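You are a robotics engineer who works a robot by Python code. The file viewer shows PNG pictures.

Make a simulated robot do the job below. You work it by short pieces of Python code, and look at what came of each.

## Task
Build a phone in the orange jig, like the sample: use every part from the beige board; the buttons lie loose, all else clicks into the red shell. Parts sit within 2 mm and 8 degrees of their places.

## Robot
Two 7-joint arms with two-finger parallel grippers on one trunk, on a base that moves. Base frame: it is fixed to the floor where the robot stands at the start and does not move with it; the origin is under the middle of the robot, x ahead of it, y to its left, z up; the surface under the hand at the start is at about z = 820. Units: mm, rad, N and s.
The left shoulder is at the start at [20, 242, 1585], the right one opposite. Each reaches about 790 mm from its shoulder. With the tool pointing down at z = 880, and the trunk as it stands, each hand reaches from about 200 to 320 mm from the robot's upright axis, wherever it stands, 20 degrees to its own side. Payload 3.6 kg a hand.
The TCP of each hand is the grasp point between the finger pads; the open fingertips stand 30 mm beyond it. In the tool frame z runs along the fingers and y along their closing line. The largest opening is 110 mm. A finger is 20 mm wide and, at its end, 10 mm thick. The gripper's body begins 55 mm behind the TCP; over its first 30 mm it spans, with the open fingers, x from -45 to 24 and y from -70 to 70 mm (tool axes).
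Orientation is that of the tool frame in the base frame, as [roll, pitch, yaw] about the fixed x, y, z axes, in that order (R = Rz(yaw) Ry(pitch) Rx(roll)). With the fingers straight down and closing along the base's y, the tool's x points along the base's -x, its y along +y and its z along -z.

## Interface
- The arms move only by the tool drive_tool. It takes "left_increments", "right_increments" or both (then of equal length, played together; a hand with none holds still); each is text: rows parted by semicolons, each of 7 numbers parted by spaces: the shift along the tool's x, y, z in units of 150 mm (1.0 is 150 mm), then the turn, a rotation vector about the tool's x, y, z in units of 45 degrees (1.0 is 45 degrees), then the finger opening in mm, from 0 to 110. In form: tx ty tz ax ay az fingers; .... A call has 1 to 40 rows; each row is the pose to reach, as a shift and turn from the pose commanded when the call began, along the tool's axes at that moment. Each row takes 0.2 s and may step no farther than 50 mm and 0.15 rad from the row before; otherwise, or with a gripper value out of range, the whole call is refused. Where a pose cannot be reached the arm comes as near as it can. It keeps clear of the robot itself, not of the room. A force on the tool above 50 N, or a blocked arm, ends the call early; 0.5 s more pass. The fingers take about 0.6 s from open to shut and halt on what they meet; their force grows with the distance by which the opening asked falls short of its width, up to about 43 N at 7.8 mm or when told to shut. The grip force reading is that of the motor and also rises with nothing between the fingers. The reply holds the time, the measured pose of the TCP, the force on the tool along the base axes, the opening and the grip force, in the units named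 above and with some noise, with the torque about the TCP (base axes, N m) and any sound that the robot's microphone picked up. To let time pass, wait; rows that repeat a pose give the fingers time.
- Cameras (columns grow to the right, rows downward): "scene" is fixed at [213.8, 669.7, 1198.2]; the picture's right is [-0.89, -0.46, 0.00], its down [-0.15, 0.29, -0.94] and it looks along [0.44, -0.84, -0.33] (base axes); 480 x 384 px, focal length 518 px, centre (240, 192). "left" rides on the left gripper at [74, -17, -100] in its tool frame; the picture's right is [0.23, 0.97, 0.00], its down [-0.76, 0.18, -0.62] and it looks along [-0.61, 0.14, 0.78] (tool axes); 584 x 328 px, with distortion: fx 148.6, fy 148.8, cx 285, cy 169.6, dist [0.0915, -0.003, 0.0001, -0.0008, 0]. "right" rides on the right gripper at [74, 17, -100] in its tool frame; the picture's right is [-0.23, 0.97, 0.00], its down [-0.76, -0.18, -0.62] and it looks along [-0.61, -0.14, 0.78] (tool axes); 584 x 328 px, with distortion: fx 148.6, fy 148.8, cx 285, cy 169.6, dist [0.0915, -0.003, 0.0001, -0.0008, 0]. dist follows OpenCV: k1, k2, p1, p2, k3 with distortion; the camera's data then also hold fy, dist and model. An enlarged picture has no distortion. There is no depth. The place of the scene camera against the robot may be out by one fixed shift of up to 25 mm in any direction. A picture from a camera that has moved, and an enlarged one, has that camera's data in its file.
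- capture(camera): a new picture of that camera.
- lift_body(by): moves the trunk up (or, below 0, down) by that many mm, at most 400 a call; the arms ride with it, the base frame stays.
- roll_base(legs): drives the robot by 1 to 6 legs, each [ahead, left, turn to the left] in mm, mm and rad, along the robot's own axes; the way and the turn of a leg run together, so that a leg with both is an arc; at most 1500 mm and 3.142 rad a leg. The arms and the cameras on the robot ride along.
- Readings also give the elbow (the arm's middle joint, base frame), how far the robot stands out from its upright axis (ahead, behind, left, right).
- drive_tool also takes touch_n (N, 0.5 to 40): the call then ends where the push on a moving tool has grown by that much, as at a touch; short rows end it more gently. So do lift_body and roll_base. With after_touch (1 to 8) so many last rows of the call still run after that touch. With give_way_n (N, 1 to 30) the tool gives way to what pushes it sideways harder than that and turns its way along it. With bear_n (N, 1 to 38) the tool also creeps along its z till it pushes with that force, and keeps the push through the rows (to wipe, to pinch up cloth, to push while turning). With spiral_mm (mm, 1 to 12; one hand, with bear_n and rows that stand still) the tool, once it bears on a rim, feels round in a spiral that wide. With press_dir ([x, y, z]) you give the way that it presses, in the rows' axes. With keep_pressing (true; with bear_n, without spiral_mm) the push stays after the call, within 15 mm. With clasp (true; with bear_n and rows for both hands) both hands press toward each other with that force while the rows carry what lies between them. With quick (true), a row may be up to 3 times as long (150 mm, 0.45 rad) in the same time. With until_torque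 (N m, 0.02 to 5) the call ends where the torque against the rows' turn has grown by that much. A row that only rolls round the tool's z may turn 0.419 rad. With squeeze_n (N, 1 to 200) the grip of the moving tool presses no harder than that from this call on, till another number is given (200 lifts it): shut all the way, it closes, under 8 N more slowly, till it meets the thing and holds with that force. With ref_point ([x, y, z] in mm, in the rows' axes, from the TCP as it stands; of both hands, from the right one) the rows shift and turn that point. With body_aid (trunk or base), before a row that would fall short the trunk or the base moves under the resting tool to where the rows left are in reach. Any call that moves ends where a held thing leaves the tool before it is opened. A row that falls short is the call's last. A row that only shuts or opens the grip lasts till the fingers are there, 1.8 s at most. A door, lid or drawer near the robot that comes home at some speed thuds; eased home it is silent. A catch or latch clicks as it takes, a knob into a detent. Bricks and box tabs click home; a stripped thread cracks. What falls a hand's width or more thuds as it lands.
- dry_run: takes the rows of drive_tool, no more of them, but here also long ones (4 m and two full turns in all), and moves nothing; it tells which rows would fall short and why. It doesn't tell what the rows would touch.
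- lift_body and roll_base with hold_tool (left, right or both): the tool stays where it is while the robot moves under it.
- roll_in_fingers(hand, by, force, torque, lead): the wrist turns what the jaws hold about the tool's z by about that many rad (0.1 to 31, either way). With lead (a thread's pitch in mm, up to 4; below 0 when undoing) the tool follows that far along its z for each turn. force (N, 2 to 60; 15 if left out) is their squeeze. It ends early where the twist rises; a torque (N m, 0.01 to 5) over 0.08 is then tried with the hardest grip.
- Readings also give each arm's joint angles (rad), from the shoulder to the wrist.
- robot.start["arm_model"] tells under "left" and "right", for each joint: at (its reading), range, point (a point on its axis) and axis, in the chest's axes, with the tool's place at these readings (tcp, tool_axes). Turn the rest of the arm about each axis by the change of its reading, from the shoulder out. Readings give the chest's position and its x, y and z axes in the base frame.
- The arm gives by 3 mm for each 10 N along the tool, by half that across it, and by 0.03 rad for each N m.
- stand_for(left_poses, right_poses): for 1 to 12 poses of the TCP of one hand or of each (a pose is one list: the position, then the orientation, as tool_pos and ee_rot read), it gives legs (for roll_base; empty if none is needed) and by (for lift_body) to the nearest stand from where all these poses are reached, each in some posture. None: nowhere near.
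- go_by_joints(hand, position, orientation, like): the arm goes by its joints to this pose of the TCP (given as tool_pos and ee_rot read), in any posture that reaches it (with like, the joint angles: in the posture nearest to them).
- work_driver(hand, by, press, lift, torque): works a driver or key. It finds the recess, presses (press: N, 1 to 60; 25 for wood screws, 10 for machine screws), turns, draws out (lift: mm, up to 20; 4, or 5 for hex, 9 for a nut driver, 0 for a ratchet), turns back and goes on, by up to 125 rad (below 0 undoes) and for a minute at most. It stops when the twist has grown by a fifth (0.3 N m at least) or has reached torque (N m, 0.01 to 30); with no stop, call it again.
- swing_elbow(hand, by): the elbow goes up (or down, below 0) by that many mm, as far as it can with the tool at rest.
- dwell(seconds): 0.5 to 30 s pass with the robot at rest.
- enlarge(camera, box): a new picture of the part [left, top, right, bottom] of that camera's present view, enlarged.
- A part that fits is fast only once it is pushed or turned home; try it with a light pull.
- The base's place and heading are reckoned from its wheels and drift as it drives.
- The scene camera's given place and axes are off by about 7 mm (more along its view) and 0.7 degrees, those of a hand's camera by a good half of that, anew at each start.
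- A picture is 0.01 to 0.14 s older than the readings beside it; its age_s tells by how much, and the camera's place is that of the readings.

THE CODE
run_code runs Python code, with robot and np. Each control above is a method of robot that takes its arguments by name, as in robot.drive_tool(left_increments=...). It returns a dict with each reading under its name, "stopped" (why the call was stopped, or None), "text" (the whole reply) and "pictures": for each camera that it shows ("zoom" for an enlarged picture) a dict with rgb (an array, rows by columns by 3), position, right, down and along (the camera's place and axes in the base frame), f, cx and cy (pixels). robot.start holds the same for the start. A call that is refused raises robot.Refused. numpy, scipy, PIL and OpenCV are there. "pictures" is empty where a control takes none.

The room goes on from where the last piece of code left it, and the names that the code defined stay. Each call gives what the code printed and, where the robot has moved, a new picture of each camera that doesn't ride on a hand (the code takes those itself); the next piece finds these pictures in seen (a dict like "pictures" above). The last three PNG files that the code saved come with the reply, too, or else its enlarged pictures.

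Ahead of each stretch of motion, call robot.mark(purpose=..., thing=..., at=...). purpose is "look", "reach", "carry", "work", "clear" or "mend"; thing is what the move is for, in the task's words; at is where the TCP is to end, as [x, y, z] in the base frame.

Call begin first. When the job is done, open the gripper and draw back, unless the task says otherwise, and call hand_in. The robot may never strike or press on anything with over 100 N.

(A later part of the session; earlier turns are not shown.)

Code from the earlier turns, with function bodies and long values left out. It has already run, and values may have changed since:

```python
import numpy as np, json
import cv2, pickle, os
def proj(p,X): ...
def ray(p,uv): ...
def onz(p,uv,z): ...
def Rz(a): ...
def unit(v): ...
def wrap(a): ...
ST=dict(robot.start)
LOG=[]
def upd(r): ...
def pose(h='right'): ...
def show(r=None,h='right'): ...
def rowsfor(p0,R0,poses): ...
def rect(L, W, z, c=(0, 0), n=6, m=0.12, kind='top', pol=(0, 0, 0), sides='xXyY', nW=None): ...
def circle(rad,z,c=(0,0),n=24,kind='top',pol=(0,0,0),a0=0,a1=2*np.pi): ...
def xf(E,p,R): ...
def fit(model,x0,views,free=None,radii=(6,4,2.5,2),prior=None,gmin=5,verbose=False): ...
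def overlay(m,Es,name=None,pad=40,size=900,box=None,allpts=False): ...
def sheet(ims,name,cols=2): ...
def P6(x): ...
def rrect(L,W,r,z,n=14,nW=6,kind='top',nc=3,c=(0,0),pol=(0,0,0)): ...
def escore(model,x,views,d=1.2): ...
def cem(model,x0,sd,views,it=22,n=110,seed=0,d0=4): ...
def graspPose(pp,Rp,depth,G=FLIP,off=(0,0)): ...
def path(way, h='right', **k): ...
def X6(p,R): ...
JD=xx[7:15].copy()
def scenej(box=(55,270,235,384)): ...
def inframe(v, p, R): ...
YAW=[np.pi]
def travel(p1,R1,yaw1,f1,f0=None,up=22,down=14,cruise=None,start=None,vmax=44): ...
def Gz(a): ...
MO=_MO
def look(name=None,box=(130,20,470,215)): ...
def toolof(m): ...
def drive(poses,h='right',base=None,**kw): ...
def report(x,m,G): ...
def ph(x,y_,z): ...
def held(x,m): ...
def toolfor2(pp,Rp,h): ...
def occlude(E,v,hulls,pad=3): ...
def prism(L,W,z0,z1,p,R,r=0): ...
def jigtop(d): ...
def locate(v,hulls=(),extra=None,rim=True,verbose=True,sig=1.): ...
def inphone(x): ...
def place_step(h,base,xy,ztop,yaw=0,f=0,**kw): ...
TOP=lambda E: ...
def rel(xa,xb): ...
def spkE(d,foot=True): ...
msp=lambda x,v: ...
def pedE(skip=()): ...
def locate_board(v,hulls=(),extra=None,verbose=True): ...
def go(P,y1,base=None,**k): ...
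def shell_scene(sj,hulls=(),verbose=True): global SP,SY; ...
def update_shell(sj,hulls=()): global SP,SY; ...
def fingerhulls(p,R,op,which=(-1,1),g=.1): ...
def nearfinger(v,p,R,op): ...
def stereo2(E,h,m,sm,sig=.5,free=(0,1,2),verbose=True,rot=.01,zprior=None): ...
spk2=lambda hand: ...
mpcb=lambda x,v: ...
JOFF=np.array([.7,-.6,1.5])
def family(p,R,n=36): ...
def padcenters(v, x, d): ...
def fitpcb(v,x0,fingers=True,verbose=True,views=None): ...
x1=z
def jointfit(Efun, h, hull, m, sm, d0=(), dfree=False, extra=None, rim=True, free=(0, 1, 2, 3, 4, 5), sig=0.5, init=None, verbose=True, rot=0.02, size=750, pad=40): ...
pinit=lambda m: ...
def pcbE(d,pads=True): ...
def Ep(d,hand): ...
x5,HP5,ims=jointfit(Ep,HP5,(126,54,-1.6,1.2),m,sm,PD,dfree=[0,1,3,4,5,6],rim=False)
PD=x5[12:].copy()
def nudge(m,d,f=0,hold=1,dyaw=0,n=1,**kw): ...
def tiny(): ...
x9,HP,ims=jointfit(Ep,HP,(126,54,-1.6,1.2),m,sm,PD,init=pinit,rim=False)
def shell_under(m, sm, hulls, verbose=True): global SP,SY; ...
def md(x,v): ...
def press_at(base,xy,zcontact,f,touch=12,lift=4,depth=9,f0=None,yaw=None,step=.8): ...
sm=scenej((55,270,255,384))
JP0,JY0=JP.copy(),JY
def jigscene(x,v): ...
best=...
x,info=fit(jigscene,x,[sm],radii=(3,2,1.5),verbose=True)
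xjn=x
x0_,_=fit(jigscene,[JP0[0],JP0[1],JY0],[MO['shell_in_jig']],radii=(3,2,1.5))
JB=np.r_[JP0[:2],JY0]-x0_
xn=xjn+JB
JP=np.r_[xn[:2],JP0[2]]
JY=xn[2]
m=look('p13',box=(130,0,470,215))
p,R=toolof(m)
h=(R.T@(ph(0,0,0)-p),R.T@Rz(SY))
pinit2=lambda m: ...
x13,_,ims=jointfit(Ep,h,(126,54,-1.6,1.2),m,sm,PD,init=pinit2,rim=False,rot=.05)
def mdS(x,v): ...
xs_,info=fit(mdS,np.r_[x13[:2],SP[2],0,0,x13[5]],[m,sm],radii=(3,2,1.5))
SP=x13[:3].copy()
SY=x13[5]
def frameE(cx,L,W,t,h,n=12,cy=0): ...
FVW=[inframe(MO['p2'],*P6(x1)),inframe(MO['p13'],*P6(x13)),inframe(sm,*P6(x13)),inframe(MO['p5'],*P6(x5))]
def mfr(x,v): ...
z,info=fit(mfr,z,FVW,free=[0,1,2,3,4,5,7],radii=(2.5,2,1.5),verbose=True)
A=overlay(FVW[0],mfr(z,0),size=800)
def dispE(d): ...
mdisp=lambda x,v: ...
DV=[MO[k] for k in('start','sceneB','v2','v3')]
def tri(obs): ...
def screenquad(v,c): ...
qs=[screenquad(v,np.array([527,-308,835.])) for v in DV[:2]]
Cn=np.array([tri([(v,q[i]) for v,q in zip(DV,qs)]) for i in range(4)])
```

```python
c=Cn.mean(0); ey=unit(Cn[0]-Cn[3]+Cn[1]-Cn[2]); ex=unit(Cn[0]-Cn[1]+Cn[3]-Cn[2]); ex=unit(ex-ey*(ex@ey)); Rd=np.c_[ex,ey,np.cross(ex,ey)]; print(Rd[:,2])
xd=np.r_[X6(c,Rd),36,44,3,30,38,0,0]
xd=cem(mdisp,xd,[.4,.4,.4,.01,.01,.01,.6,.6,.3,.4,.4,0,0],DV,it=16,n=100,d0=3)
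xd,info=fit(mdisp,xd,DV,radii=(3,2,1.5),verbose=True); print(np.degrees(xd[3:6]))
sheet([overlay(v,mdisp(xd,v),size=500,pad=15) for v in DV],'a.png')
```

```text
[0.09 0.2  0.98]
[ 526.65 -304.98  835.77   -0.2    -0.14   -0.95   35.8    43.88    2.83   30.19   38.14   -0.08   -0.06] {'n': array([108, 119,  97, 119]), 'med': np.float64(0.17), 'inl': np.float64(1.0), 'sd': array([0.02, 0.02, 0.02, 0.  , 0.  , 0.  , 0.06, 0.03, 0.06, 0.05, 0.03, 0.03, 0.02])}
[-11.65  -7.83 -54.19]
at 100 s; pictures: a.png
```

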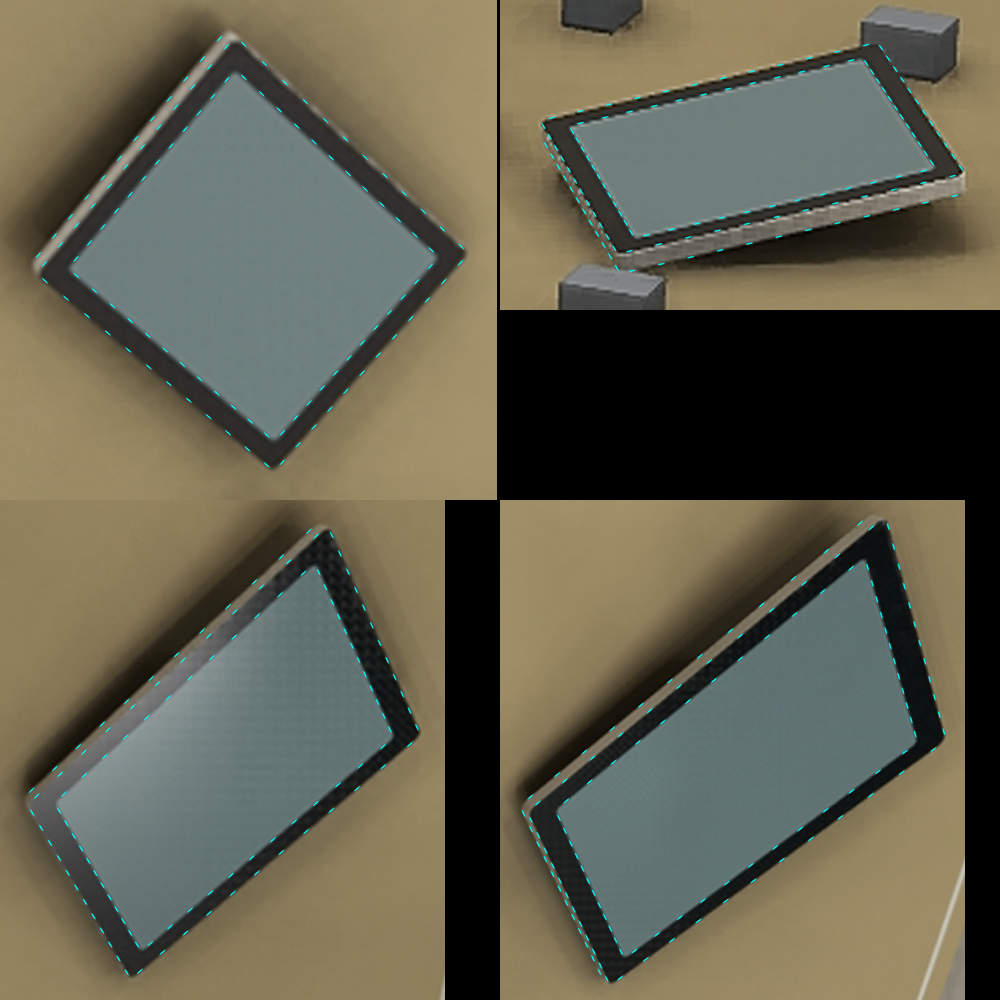

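```python
DD=np.array([36,44,3,30,38,0,0.])
def go(P,y1,base=None,keep=3,hold=4,**k):
    p0,R0=pose() if base is None else base
    f0=ST['right_cmd_open']; P=[(p,R,f0 if i<keep else f) for i,(p,R,f) in enumerate(P)]
    t=robot.dry_run(right_increments=rowsfor(p0,R0,P))['text']
    if 'every row is in reach' not in t: print('NOT MOVED',t); return False
    drive((P+[P[-1]]*hold)[:40],base=base,**k); YAW[0]=y1; return True
def moveto(base,g,Rg,f,vmax=8,hold=4,**kw):
    P=path([(g,Rg,f)],start=base,vmax=vmax,wmax=.04,ramp=1.5); return drive(P+[P[-1]]*hold,base=base,**kw)
G=Gz(-np.pi/2); pd_,Rd=P6(xd); g,Rg=graspPose(pd_,Rd,1.2,G)
p,R=toolof(m); base=(p-JOFF,R)
robot.mark(purpose='reach',thing='display',at=g.round(1).tolist())
P,y1=travel(g+Rd[:,2]*12,Rg,np.radians(216),43,up=25,down=20,start=base); print(len(P))
if go(P,y1,base=base,squeeze_n=200): show()
m=look('d1',box=(60,0,540,215)); print('tool',toolof(m)[0],'aim',g+Rd[:,2]*12)
def fitpart(md,x0,m,rot=.004,sig=.8,verbose=True,free=range(6)):
    p,R=toolof(m); m['mask']=None; fh=nearfinger(m,p,R,m['op']); f=lambda x,v: occlude(md(x,v),v,fh,pad=2)
    s=np.zeros(len(x0)); s[:3]=sig
    x=cem(f,x0,s,[m],it=12,n=70,d0=5)
    x,info=fit(f,x,[m],free=free,radii=(4,3,2,1.5),prior=lambda x:np.r_[wrap(x[3:5]-x0[3:5])/rot,wrap(x[5]-x0[5])/.05])
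    if verbose: print('fit',x[:3]-np.array(x0[:3]),np.degrees(x[3:6]-x0[3:6]),info['n'],'%.2f %.2f'%(info['med'],info['inl']))
    return x
xd1=fitpart(mdisp,np.r_[xd[:6],DD],m); report(xd1,m,G)
sj=scenej(); MO['pcb_in']=sj
sheet([overlay(m,mdisp(xd1,m),size=700,pad=120),sj['rgb'][80:520,200:1000]],'a.png')
```

```text
17
t 104.5 stop None pos [528.8, -296.3, 875.3] rot [-3.003, -0.197, -2.55] F [0.6, 0.4, 0.2] M [0.0, -0.01, -0.03] open 43.0 gf 0.1 q [0.956, 1.518, -2.241, 2.046, 0.913, -0.899, 1.288] elb [564.7, -386.4, 1318.5]
   > right joints allow a turn about the tool's z of: [1.745, -4.189]
   > stops so far: 1
tool [ 528.5  -296.48  875.78] aim [ 530.15 -295.75  875.35]
fit [ 1.09 -0.08  0.42] [-0.03 -0.05  0.01] [97] 0.12 0.96
part in tool [-2.45 -1.13 40.43] deg [ 0.18  0.22 -0.4 ]
at 105 s; pictures: scene, a.png
```

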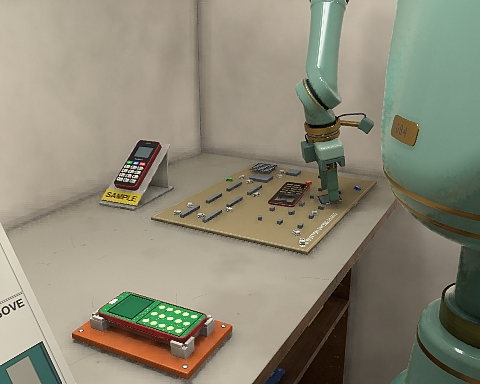

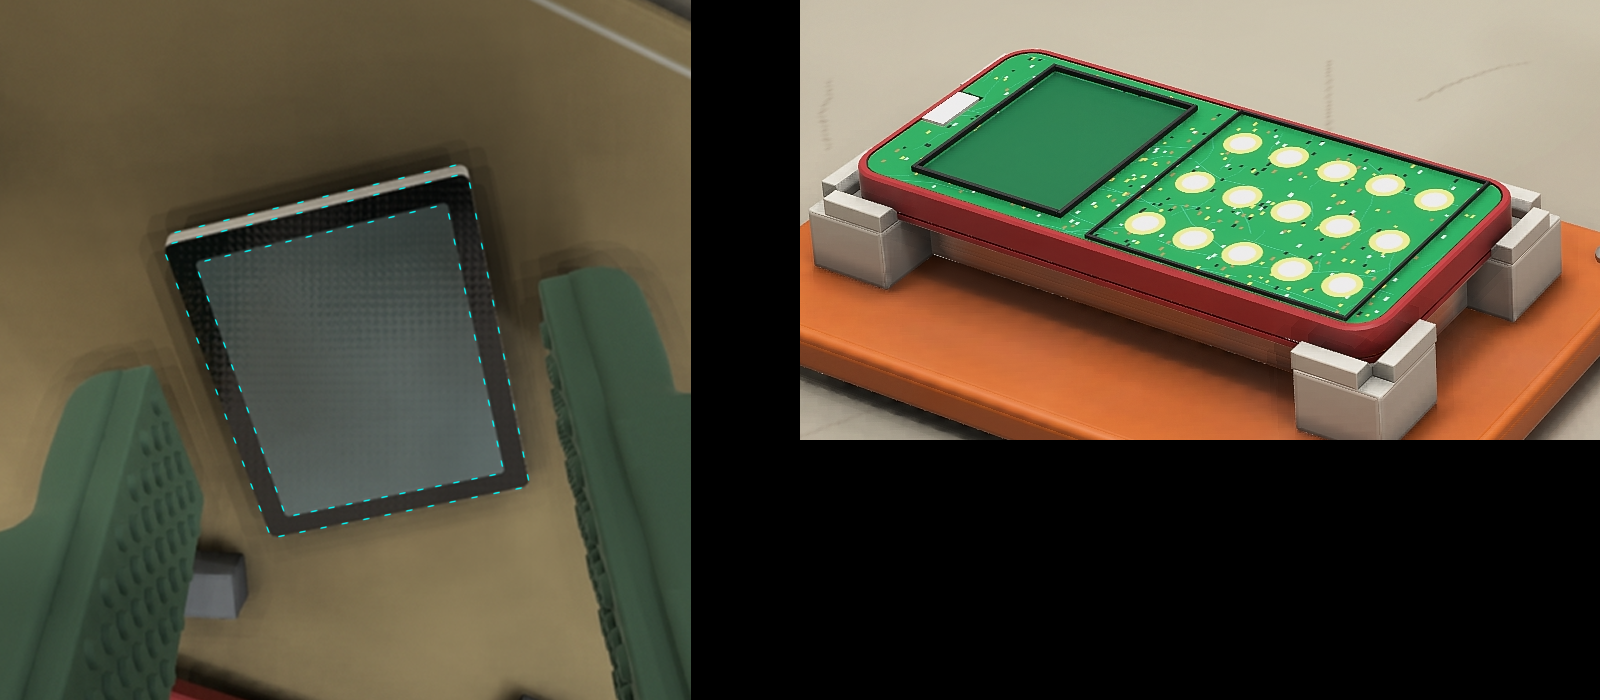

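```python
pd_,Rd=P6(xd1); g,Rg=graspPose(pd_,Rd,1.1,G)
moveto(toolof(m),g,Rg,43,vmax=6,hold=3); show()
m=look('d2',box=(170,20,420,215)); xd2=fitpart(mdisp,xd1,m); t,a=report(xd2,m,G)
if 27.8<t[2]<29.6 and abs(t[1])<1.5:
    drive([(*toolof(m),0)],base=toolof(m),squeeze_n=12); show()
    m=look('d3',box=(170,20,420,215)); xd3=fitpart(mdisp,xd2,m,rot=.03); t,a=report(xd3,m,G); HD=held(xd3,m)
    overlay(m,mdisp(xd3,m),'a.png',size=600,pad=90)
else: tiny()
# frames on the circuit board, from the free scene view
sj['mask']=None
xq,info=fit(lambda x,v: xf(Ep(PD,False),[x[0],x[1],SP[2]],Rz(x[2])),[SP[0],SP[1],SY],[sj],radii=(3,2,1.5),verbose=True); print(xq-[SP[0],SP[1],SY])
FVW=[inframe(sj,np.r_[xq[:2],SP[2]],Rz(xq[2])),inframe(MO['p13'],*P6(x13)),inframe(MO['p5'],*P6(x5)),inframe(MO['p9'],*P6(x9))]
mfr=lambda x,v: np.vstack([frameE(x[0],x[1],x[2],x[8],x[3]),frameE(x[4],x[5],x[6],x[8],x[7])])
z=np.r_[32,37,45,1.3,-26.8,60.6,52.2,1,.8]
z=cem(mfr,z,[.3,.4,.3,.2,.2,.4,.3,.2,0],FVW,it=14,n=80,d0=2.5)
z,info=fit(mfr,z,FVW,radii=(2.5,2,1.5),verbose=True); FR=z
sheet([overlay(FVW[0],mfr(z,0),size=1200,pad=10)],'b.png',1)
```

```text
t 106.0 stop None pos [529.4, -299.0, 864.4] rot [-3.005, -0.205, -2.541] F [0.4, -0.8, 1.3] M [0.0, 0.02, 0.02] open 43.0 gf 0.0 q [0.941, 1.478, -2.244, 1.997, 0.911, -0.866, 1.281] elb [565.3, -378.2, 1309.1]
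   > right joints allow a turn about the tool's z of: [1.745, -4.363]
   > stops so far: 1
fit [-0.51  0.32 -0.1 ] [-0.35 -0.12 -0.01] [85] 0.17 0.99
part in tool [ 0.29  0.33 28.62] deg [0.24 0.22 0.23]
t 107.0 stop None pos [529.9, -297.5, 864.3] rot [-3.002, -0.206, -2.544] F [-0.1, 0.8, -0.3] M [-0.01, 0.08, -0.01] open 35.3 gf 11.3 q [0.939, 1.475, -2.243, 1.997, 0.913, -0.867, 1.283] elb [565.3, -378.2, 1309.1]
   > right joints allow a turn about the tool's z of: [1.745, -4.363]
   > stops so far: 1
fit [-0.55  0.76  0.62] [-0.25  0.45  0.15] [84] 0.15 1.00
part in tool [ 0.88 -0.15 28.12] deg [-0.21  0.35 -0.09]
[567.93 247.3    0.02] {'n': array([157]), 'med': np.float64(0.1), 'inl': np.float64(0.96), 'sd': array([0.02, 0.03, 0.  ])}
[-0.03 -0.1  -0.  ]
[ 32.14  36.99  45.07   1.4  -26.74  60.84  52.27   0.71   0.66] {'n': array([191,  42, 134, 133]), 'med': np.float64(0.18), 'inl': np.float64(0.99), 'sd': array([0.02, 0.03, 0.04, 0.03, 0.01, 0.02, 0.03, 0.05, 0.02])}
at 107 s; pictures: scene, a.png, b.png
```

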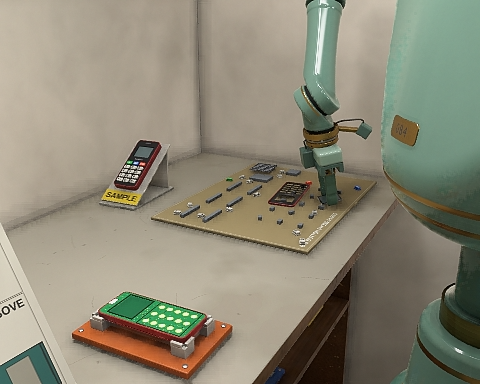

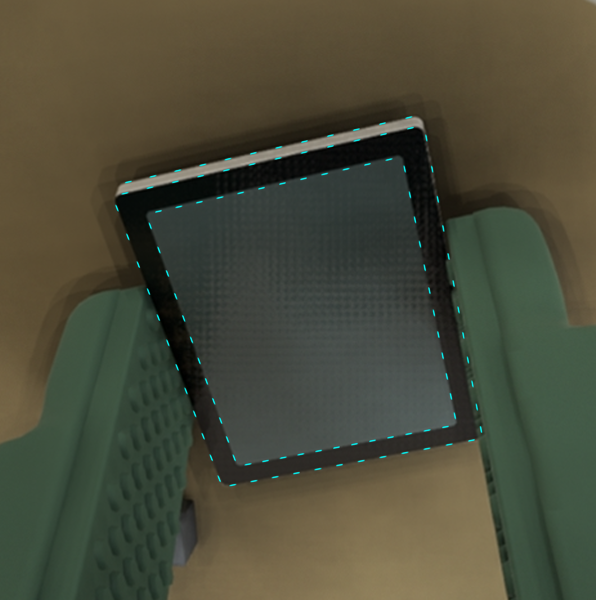

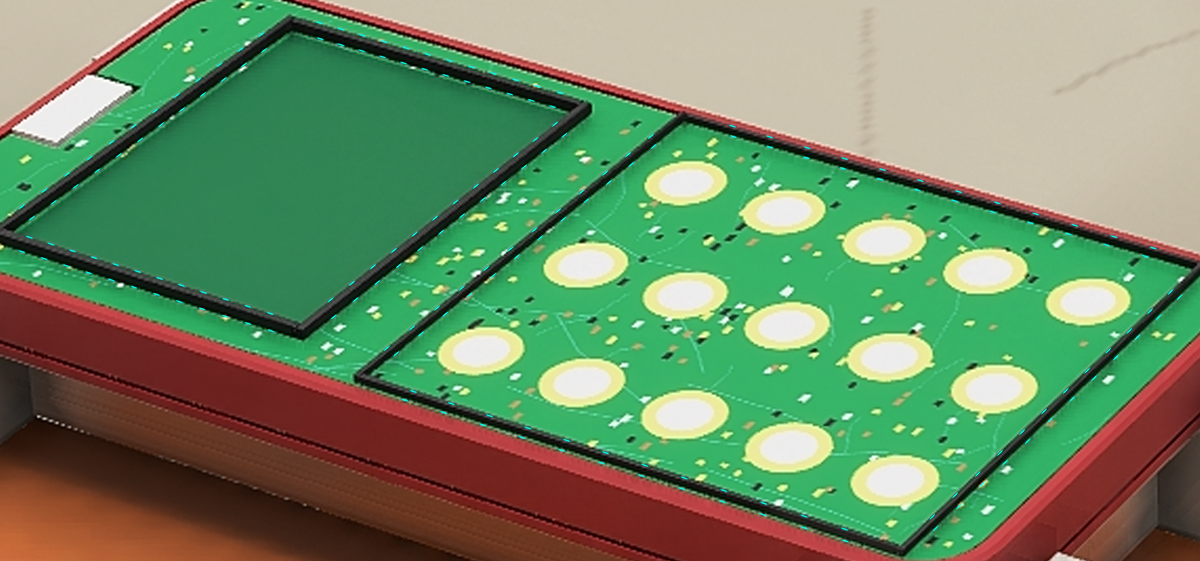

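```python
def padsE(): return xf(np.vstack([circle(PD[6],0,(PD[3]+PD[4]*i,PD[5]*j),n=10,pol=(-1,-.3,-.3)) for i in range(-2,3) for j in(-1,0,1)]),SP,Rz(SY))
def staticE(v,hulls,sp=None,sy=None,rim=True):
    return occlude(xf(jigtop(JD),JP,Rz(JY)),v,[prism(130,58,-8.5,0,SP,Rz(SY),8)]+hulls)
base=toolof(m); base=(base[0]+JOFF,base[1])
pt,Rt=toolfor2(ph(32.1,0,11),Rz(SY),HD)
robot.mark(purpose='carry',thing='display',at=(pt-[0,0,7]).round(1).tolist())
P,y1=travel(pt,Rt,np.radians(270),0,up=26,down=14,start=base); print(len(P),pt)
if go(P,y1,base=base): show()
m=look('d4',box=(100,0,500,215)); sm=scenej()
def Ed(d,hand):
    L,W,H,l,w=d[:5]
    return np.vstack([rect(L,W,0,n=12,m=1.5,pol=(1,1,1)),rect(l,w,0,n=14,m=1.5,pol=(-1,-1,-1)),rect(L,W,-H,n=12,m=1.5,kind='foot')])
xd4,HD,ims=jointfit(Ed,HD,(36,44,-3,0),m,sm,DD[:5],dfree=[0,1,2,3,4],extra=padsE()); print('tool',toolof(m)[0]-pt); sheet(ims,'a.png')
```

```text
16 [599.79 248.68 892.  ]
t 111.1 stop None pos [597.7, 247.4, 890.0] rot [-3.136, 0.008, -1.557] F [-0.2, -0.1, 0.3] M [0.04, 0.01, 0.04] open 35.3 gf 11.5 q [1.141, 0.204, -1.777, 1.178, 1.597, -1.333, 0.515] elb [607.5, -13.0, 1209.4]
   > right joints allow a turn about the tool's z of: [2.443, -3.491]
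   > stops so far: 1
part in phone [30.34 -1.62  9.19] [0.73 0.43 0.01] [338, 80] 0.13 1.00 | in tool [ 0.99 -0.15 28.11] | cam [ 0.56 -0.5  -0.46] [-0.64  1.57  1.1 ] [35.88 43.77  2.73 30.06 38.07]
tool [-1.75 -1.59 -1.81]
at 111 s; pictures: scene, a.png
```

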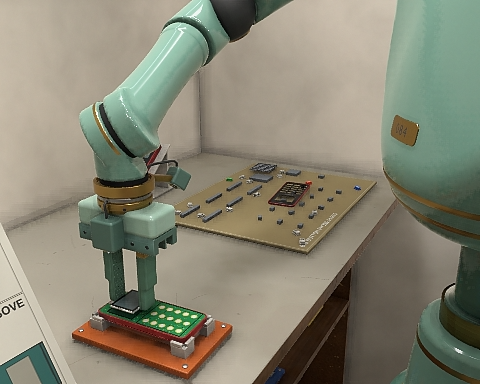

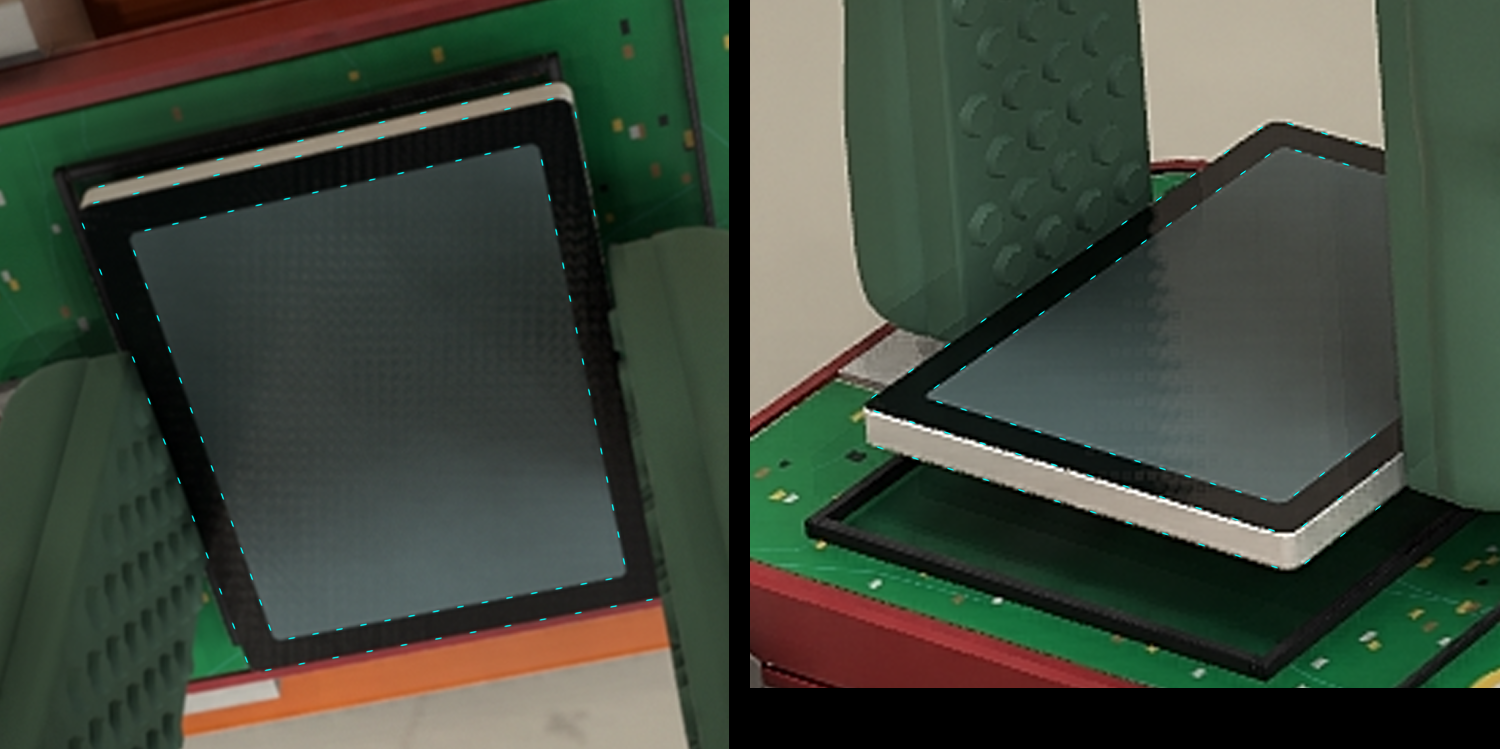

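```python
DD[:5]=[35.9,43.85,2.8,30.06,38.07]
place_step(HD,toolof(m),(32.1,0),4.7,vmax=3,hold=6); show()
m=look('d5',box=(100,0,500,215)); sm=scenej()
xd5,HD,ims=jointfit(Ed,HD,(36,44,-3,0),m,sm,DD[:5],extra=padsE(),size=600); sheet(ims,'a.png')
```

```text
t 113.2 stop None pos [599.4, 249.8, 885.7] rot [-3.129, -0.004, -1.554] F [0.2, -0.2, -0.4] M [0.03, 0.01, 0.01] open 35.3 gf 11.8 q [1.134, 0.183, -1.777, 1.136, 1.599, -1.339, 0.496] elb [604.6, -7.2, 1209.7]
   > right joints allow a turn about the tool's z of: [2.443, -3.491]
   > stops so far: 1
part in phone [32.25 -0.18  4.57] [-0.05  0.13  0.25] [344, 78] 0.16 0.99 | in tool [ 0.97 -0.15 28.11] | cam [ 0.25 -0.48 -0.18] [0.16 2.48 1.55]
at 113 s; pictures: scene, a.png
```

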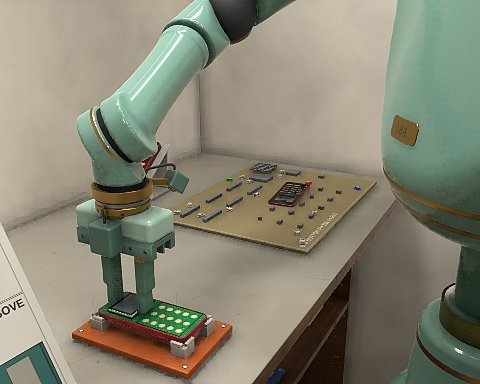

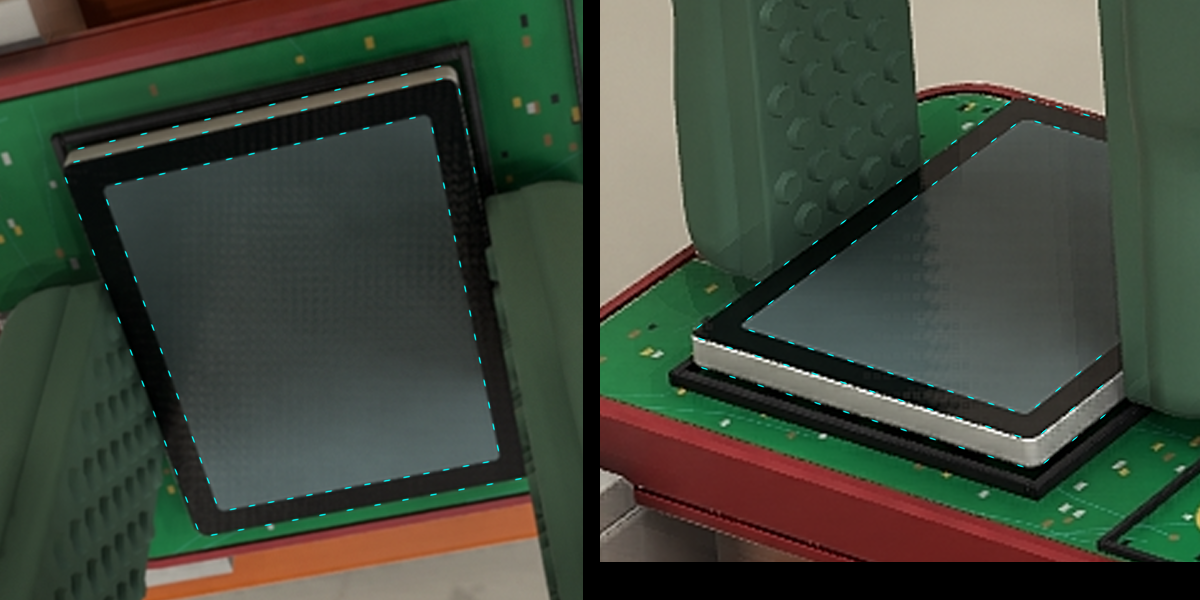

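```python
import inspect
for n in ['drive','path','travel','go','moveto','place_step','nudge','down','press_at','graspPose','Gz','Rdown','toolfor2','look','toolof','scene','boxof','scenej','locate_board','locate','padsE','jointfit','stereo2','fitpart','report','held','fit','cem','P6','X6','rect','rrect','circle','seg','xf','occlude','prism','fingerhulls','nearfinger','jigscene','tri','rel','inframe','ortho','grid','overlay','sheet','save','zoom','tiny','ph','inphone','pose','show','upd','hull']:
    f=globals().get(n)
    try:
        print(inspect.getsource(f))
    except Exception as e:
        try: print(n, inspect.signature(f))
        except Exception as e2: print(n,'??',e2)
tiny()
```

```text
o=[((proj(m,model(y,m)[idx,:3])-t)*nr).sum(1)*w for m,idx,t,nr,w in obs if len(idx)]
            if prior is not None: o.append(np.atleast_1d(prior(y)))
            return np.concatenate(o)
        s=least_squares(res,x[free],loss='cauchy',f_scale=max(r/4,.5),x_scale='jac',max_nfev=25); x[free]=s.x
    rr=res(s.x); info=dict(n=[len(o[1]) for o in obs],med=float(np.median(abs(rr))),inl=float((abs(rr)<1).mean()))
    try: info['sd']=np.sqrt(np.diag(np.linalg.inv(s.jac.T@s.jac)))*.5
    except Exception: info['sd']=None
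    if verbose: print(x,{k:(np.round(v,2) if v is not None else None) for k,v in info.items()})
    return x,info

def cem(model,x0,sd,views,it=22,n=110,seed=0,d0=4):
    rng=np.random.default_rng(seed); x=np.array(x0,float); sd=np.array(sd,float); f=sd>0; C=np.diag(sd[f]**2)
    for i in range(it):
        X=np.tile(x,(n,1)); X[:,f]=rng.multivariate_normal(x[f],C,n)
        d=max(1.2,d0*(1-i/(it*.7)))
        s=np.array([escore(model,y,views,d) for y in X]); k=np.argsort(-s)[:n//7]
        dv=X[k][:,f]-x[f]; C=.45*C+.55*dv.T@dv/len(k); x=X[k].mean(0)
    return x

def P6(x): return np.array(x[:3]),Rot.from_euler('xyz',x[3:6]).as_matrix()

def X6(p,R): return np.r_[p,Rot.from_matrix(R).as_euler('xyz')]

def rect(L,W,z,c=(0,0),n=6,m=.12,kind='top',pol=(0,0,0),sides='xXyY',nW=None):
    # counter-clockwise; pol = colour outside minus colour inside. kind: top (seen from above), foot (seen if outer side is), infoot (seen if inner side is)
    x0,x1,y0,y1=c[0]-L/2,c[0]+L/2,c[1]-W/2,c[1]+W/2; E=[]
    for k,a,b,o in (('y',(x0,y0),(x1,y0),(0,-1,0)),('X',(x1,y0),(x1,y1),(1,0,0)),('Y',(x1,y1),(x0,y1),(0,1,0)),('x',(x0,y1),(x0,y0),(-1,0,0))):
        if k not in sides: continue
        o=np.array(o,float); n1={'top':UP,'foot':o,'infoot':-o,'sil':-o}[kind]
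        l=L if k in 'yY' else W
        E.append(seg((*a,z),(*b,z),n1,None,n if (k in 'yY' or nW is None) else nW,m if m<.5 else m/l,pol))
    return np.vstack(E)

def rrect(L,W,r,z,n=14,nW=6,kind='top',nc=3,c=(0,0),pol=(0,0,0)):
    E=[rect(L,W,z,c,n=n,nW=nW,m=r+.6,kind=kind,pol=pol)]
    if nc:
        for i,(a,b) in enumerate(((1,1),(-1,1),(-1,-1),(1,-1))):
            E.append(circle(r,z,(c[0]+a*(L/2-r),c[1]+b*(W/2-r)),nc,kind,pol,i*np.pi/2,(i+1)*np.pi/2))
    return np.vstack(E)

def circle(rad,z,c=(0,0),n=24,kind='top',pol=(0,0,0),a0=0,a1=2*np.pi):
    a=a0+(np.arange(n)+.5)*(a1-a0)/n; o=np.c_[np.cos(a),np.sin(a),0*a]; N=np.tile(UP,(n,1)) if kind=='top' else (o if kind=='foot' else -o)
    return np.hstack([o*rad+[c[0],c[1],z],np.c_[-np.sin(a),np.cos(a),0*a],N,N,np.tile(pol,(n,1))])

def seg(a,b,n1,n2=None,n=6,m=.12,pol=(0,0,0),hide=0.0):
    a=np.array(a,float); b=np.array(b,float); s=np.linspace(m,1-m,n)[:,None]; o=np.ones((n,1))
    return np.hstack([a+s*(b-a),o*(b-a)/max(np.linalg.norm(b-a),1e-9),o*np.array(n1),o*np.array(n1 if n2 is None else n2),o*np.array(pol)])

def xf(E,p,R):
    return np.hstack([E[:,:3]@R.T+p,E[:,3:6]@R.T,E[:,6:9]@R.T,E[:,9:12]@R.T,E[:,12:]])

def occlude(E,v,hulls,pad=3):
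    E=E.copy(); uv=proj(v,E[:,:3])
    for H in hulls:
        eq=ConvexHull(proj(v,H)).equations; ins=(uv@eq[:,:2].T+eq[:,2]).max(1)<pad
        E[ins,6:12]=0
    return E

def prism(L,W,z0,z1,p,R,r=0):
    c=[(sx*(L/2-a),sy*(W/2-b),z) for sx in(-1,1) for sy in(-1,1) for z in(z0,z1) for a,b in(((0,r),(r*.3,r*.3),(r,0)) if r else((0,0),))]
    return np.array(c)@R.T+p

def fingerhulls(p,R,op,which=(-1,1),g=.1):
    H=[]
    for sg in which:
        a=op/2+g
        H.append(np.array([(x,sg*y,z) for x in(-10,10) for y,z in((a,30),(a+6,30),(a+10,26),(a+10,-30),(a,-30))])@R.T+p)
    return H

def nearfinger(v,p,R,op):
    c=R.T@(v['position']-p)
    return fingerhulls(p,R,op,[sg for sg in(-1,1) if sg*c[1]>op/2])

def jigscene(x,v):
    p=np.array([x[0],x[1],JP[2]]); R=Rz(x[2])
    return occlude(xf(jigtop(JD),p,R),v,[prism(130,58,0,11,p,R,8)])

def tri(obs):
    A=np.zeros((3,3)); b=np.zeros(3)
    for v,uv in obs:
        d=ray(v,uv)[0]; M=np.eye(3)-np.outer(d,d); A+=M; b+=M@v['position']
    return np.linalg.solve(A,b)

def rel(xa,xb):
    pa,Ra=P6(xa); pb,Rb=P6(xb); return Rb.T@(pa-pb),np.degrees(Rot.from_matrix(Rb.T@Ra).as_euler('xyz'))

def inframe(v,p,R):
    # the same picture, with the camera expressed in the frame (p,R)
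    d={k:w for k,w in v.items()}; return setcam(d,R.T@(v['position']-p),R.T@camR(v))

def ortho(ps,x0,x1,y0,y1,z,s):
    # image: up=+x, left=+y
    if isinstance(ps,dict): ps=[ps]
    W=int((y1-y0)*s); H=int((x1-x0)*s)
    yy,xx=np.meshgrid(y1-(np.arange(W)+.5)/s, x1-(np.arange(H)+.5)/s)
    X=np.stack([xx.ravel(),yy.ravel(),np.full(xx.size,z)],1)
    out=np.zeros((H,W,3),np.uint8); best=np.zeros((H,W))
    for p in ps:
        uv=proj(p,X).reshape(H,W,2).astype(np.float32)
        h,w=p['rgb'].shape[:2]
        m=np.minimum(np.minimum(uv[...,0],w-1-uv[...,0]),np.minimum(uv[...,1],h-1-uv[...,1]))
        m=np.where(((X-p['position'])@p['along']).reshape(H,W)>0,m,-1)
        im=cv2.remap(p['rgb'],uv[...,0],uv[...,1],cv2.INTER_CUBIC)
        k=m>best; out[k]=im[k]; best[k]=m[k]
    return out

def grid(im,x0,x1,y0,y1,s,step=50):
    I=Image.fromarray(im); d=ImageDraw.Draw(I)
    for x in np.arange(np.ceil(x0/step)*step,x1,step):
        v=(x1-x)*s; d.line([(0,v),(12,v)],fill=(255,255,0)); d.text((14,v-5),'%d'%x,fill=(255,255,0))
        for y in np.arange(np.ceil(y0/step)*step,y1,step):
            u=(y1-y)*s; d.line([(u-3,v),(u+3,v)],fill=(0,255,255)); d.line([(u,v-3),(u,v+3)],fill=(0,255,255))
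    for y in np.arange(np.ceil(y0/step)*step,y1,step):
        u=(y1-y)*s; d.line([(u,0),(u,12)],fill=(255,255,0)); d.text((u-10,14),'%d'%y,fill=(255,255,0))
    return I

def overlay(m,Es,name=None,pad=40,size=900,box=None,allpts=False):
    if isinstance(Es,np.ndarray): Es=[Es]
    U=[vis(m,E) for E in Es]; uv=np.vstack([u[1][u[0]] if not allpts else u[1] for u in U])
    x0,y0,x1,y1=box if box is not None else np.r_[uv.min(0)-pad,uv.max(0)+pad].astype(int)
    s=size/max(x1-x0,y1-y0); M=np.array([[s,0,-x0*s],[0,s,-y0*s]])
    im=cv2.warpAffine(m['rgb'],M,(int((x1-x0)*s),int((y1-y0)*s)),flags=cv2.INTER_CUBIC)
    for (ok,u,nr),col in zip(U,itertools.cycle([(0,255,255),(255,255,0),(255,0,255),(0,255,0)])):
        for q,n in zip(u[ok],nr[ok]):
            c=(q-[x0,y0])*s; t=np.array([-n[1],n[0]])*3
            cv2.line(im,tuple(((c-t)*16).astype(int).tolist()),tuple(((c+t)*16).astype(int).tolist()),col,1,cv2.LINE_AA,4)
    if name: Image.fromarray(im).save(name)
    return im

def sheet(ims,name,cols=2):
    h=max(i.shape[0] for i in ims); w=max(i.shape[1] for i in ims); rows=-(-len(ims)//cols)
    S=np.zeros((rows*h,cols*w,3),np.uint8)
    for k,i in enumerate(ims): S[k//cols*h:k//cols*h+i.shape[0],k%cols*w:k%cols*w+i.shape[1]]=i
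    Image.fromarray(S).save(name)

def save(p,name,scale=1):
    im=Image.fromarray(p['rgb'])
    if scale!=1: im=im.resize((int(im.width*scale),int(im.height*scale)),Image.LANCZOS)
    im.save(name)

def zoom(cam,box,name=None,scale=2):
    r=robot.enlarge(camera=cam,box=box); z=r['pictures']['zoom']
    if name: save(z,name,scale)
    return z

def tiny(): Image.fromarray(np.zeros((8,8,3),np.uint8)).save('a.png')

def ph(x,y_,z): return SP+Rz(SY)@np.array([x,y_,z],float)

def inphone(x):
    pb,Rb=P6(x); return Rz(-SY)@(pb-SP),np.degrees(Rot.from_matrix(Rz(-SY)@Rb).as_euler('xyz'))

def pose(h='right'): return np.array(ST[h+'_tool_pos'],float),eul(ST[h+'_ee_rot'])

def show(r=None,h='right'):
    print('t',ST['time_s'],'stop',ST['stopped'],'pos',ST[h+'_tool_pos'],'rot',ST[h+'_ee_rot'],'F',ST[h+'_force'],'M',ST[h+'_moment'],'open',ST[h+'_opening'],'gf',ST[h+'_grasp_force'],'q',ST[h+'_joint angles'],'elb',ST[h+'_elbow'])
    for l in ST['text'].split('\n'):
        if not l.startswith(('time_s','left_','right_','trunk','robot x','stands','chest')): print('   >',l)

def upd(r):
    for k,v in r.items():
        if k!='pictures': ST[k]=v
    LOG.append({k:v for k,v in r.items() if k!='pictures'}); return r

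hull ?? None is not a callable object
at 113 s; pictures: a.png
```

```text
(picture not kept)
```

```python
tiny()
```

```text
at 113 s; pictures: a.png
```

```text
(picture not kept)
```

```python
tiny()
```

```text
at 113 s; pictures: a.png
```

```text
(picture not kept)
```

```python
import types
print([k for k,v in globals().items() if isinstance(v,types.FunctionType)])
print(list(MO.keys()))
for k in ['PD','DD','FR','PEDS','ZP','ZB','JOFF','TIPC','SP','SY','JP','JY','TC','RC','HD','xd5','YAW','JD']:
    print(k,globals().get(k))
show()
print(toolof(m))
tiny()
```

```text
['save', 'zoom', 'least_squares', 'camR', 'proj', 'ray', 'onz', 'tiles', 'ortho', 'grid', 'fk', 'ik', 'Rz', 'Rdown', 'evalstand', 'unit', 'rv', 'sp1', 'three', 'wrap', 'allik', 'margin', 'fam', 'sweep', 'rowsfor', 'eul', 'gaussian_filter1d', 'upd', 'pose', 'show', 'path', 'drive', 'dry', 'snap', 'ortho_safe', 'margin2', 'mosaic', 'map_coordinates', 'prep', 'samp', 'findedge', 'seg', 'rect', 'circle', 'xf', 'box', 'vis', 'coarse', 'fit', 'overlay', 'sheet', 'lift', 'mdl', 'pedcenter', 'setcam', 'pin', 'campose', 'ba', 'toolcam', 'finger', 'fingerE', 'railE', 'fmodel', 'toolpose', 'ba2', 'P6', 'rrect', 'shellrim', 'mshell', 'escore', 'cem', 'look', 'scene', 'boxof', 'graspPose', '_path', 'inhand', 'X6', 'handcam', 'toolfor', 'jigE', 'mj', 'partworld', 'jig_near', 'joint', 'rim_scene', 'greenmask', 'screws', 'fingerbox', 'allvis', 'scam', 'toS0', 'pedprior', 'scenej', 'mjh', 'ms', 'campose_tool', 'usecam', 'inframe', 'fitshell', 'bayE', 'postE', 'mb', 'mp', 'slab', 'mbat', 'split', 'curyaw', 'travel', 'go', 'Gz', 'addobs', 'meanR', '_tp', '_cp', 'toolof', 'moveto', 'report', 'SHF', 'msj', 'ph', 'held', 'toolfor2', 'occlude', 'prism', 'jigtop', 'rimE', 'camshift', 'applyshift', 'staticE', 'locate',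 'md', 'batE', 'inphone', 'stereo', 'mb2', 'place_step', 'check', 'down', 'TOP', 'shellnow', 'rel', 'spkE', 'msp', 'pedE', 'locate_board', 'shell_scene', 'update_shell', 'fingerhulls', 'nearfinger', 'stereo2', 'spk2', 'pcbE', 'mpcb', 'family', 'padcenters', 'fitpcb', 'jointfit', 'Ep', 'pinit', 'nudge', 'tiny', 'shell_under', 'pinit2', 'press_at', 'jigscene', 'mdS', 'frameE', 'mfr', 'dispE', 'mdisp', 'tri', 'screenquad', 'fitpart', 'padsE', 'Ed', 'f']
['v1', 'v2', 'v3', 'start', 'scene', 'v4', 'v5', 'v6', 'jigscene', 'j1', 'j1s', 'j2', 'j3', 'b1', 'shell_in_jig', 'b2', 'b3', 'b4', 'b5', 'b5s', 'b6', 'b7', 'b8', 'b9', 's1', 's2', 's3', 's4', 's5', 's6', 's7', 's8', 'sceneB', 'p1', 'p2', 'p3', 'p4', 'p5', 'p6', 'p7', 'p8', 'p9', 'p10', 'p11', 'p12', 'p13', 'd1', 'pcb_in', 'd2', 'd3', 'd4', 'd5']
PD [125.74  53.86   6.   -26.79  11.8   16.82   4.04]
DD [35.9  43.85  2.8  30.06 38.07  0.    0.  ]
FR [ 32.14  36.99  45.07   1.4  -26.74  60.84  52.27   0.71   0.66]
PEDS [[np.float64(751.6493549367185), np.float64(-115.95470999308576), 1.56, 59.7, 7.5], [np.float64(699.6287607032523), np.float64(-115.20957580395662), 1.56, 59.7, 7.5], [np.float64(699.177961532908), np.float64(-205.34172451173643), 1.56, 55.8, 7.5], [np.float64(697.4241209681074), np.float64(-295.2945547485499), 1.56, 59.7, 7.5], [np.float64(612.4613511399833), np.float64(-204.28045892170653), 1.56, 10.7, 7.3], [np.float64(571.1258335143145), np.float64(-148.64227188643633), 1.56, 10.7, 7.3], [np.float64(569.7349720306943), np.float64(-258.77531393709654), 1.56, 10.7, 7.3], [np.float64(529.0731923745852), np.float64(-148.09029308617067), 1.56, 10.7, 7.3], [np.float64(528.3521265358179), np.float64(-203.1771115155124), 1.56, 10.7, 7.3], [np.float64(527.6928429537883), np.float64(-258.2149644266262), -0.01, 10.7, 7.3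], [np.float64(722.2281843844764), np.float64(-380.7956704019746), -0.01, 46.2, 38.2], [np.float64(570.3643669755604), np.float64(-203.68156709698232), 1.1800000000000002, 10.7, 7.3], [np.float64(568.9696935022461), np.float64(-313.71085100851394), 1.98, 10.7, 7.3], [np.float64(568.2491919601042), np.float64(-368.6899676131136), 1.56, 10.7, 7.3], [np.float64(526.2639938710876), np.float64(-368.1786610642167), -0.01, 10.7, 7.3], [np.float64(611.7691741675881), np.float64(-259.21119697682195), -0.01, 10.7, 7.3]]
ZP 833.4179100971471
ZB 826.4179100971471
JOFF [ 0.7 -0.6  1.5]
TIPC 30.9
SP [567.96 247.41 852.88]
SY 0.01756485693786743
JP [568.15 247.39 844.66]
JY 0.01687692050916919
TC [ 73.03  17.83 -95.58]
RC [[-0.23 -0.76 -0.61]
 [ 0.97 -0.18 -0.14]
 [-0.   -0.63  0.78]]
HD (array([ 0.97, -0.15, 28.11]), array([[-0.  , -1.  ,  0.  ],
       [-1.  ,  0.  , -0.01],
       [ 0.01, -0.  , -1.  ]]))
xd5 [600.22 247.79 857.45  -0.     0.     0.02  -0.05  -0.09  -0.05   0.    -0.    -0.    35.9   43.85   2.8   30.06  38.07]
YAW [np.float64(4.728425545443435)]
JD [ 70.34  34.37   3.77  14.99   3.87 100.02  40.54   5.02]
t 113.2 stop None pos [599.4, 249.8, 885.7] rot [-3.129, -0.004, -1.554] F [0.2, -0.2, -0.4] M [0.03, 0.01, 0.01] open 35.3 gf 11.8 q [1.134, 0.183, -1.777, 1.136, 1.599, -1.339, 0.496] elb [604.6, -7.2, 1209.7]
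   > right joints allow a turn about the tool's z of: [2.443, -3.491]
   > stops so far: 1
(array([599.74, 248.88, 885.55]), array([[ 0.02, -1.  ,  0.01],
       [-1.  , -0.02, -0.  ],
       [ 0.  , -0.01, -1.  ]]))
at 113 s; pictures: a.png
```

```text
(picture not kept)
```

```python
p,R=toolof(m)
robot.mark(purpose="carry",thing="display",at=(p-[0,0,.3]).round(1).tolist())
q=p+Rz(SY)@np.array([-.1,.15,-.3])
P=[(q,R,0)]*2+[(q,R,40)]*3
drive(P,base=(p,R)); show()
robot.mark(purpose="reach",thing="display",at=(q+[0,0,5.5]).round(1).tolist())
P=[(q+[0,0,2.5],R,40),(q+[0,0,5],R,40),(q+[0,0,5.5],R,40),(q+[0,0,5.5],R,40)]+[(q+[0,0,5.5],R,24)]*3
drive(P,base=(q,R),squeeze_n=200); show()
B=(q+[0,0,5.5],R)
m=look('d6'); sm=scenej(); 
sheet([cv2.resize(m['rgb'],None,fx=900/m['rgb'].shape[1],fy=900/m['rgb'].shape[1],interpolation=cv2.INTER_AREA),cv2.resize(sm['rgb'],None,fx=900/sm['rgb'].shape[1],fy=900/sm['rgb'].shape[1],interpolation=cv2.INTER_AREA)],'a.png')
```

```text
t 114.5 stop None pos [599.5, 249.4, 885.7] rot [-3.129, -0.004, -1.554] F [0.0, -0.3, 0.2] M [-0.02, 0.01, 0.0] open 40.3 gf 0.1 q [1.133, 0.178, -1.777, 1.131, 1.6, -1.339, 0.494] elb [603.9, -5.8, 1206.2]
   > right joints allow a turn about the tool's z of: [2.443, -3.491]
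   > stops so far: 1
t 116.3 stop None pos [599.7, 250.2, 891.1] rot [-3.129, -0.004, -1.554] F [-1.2, -0.7, 0.3] M [-0.04, -0.01, 0.02] open 24.2 gf 0.0 q [1.143, 0.187, -1.775, 1.152, 1.607, -1.351, 0.506] elb [606.2, -10.9, 1211.5]
   > right joints allow a turn about the tool's z of: [2.443, -3.491]
   > stops so far: 1
at 116 s; pictures: scene, a.png
```

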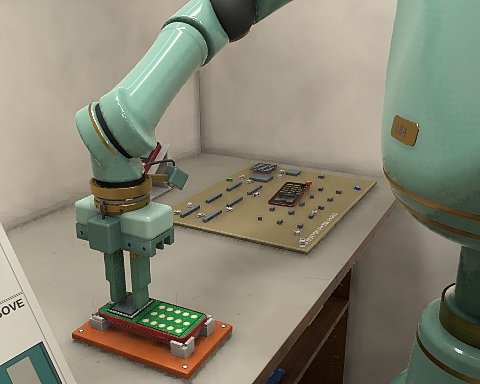

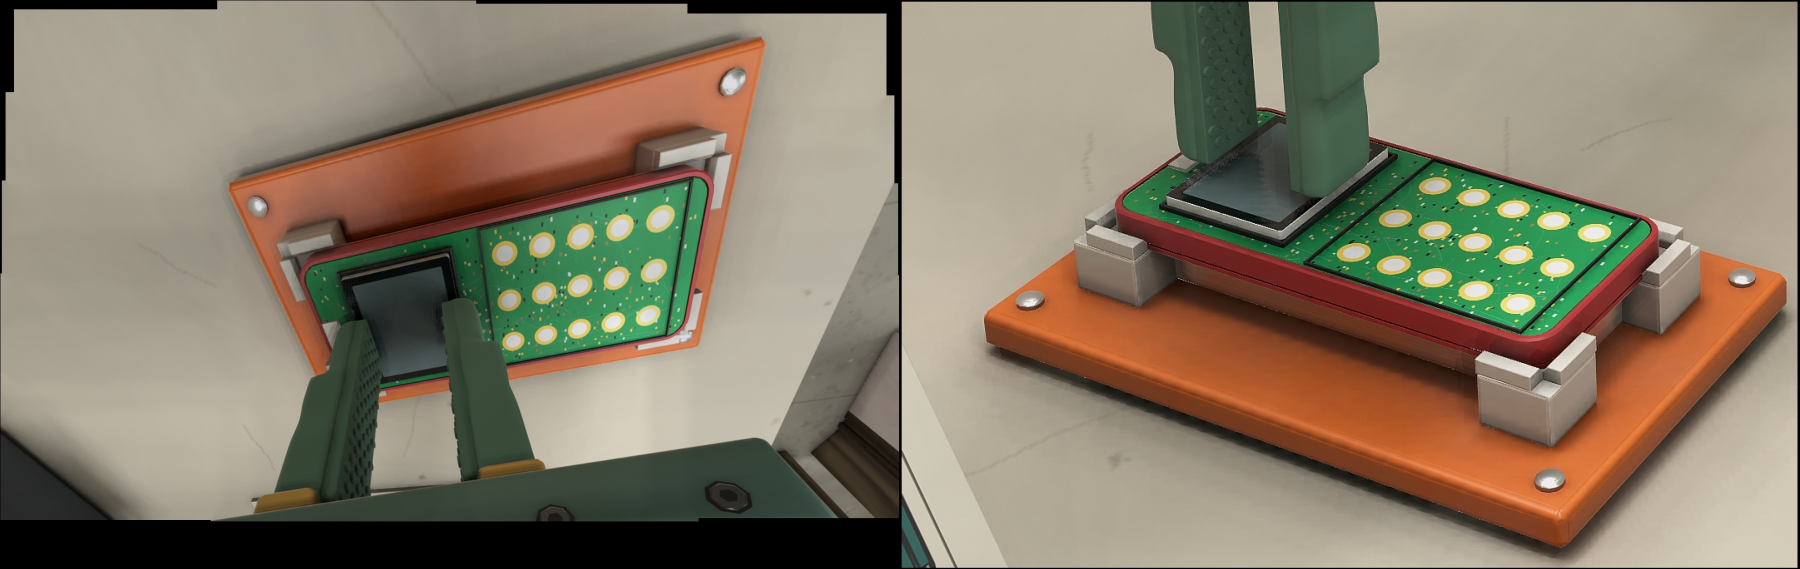

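```python
def locJ(m,hulls=(),extra=None):
    p,R=toolof(m); m['mask']=None
    fh=fingerhulls(p,R,m['op'],g=-.6)
    return locate(m,list(hulls)+fh,extra)
locJ(m,extra=padsE())
def fit2(E,x0,m,sm,free=range(6),sig=.5,rot=.03,size=800):
    p,R=toolof(m); fh=fingerhulls(p,R,m['op'],g=-.6); m['mask']=None; sm['mask']=None
    md=lambda x,v: occlude(xf(E,*P6(x)),v,fh,pad=2)
    x=cem(md,x0,[sig,sig,sig,0,0,.005],[m,sm],it=10,n=60,d0=3)
    x,info=fit(md,x,[m,sm],free=free,radii=(3,2,1.5),prior=lambda x:np.r_[wrap(x[3:5]-x0[3:5])/rot,wrap(x[5]-x0[5])/.2])
    print('part in phone',*inphone(x),info['n'],'%.2f %.2f'%(info['med'],info['inl']))
    return x,[overlay(v,md(x,v),size=size,pad=45) for v in(m,sm)]
x,ims=fit2(Ed(DD,True)[:104],X6(ph(32.15,0,3.9),Rz(SY)),m,sm)
sheet(ims,'a.png'); print(toolof(m)[0],B[0])
```

```text
located: shift [ 0.92 -0.09 -0.31] [-1.11  2.61  1.78] [251] 0.16 1.00
part in phone [32.17  0.18  3.85] [-0.06  0.13  0.25] [56, 57] 0.11 0.99
[599.71 249.87 890.83] [599.63 249.03 890.75]
at 116 s; pictures: a.png
```

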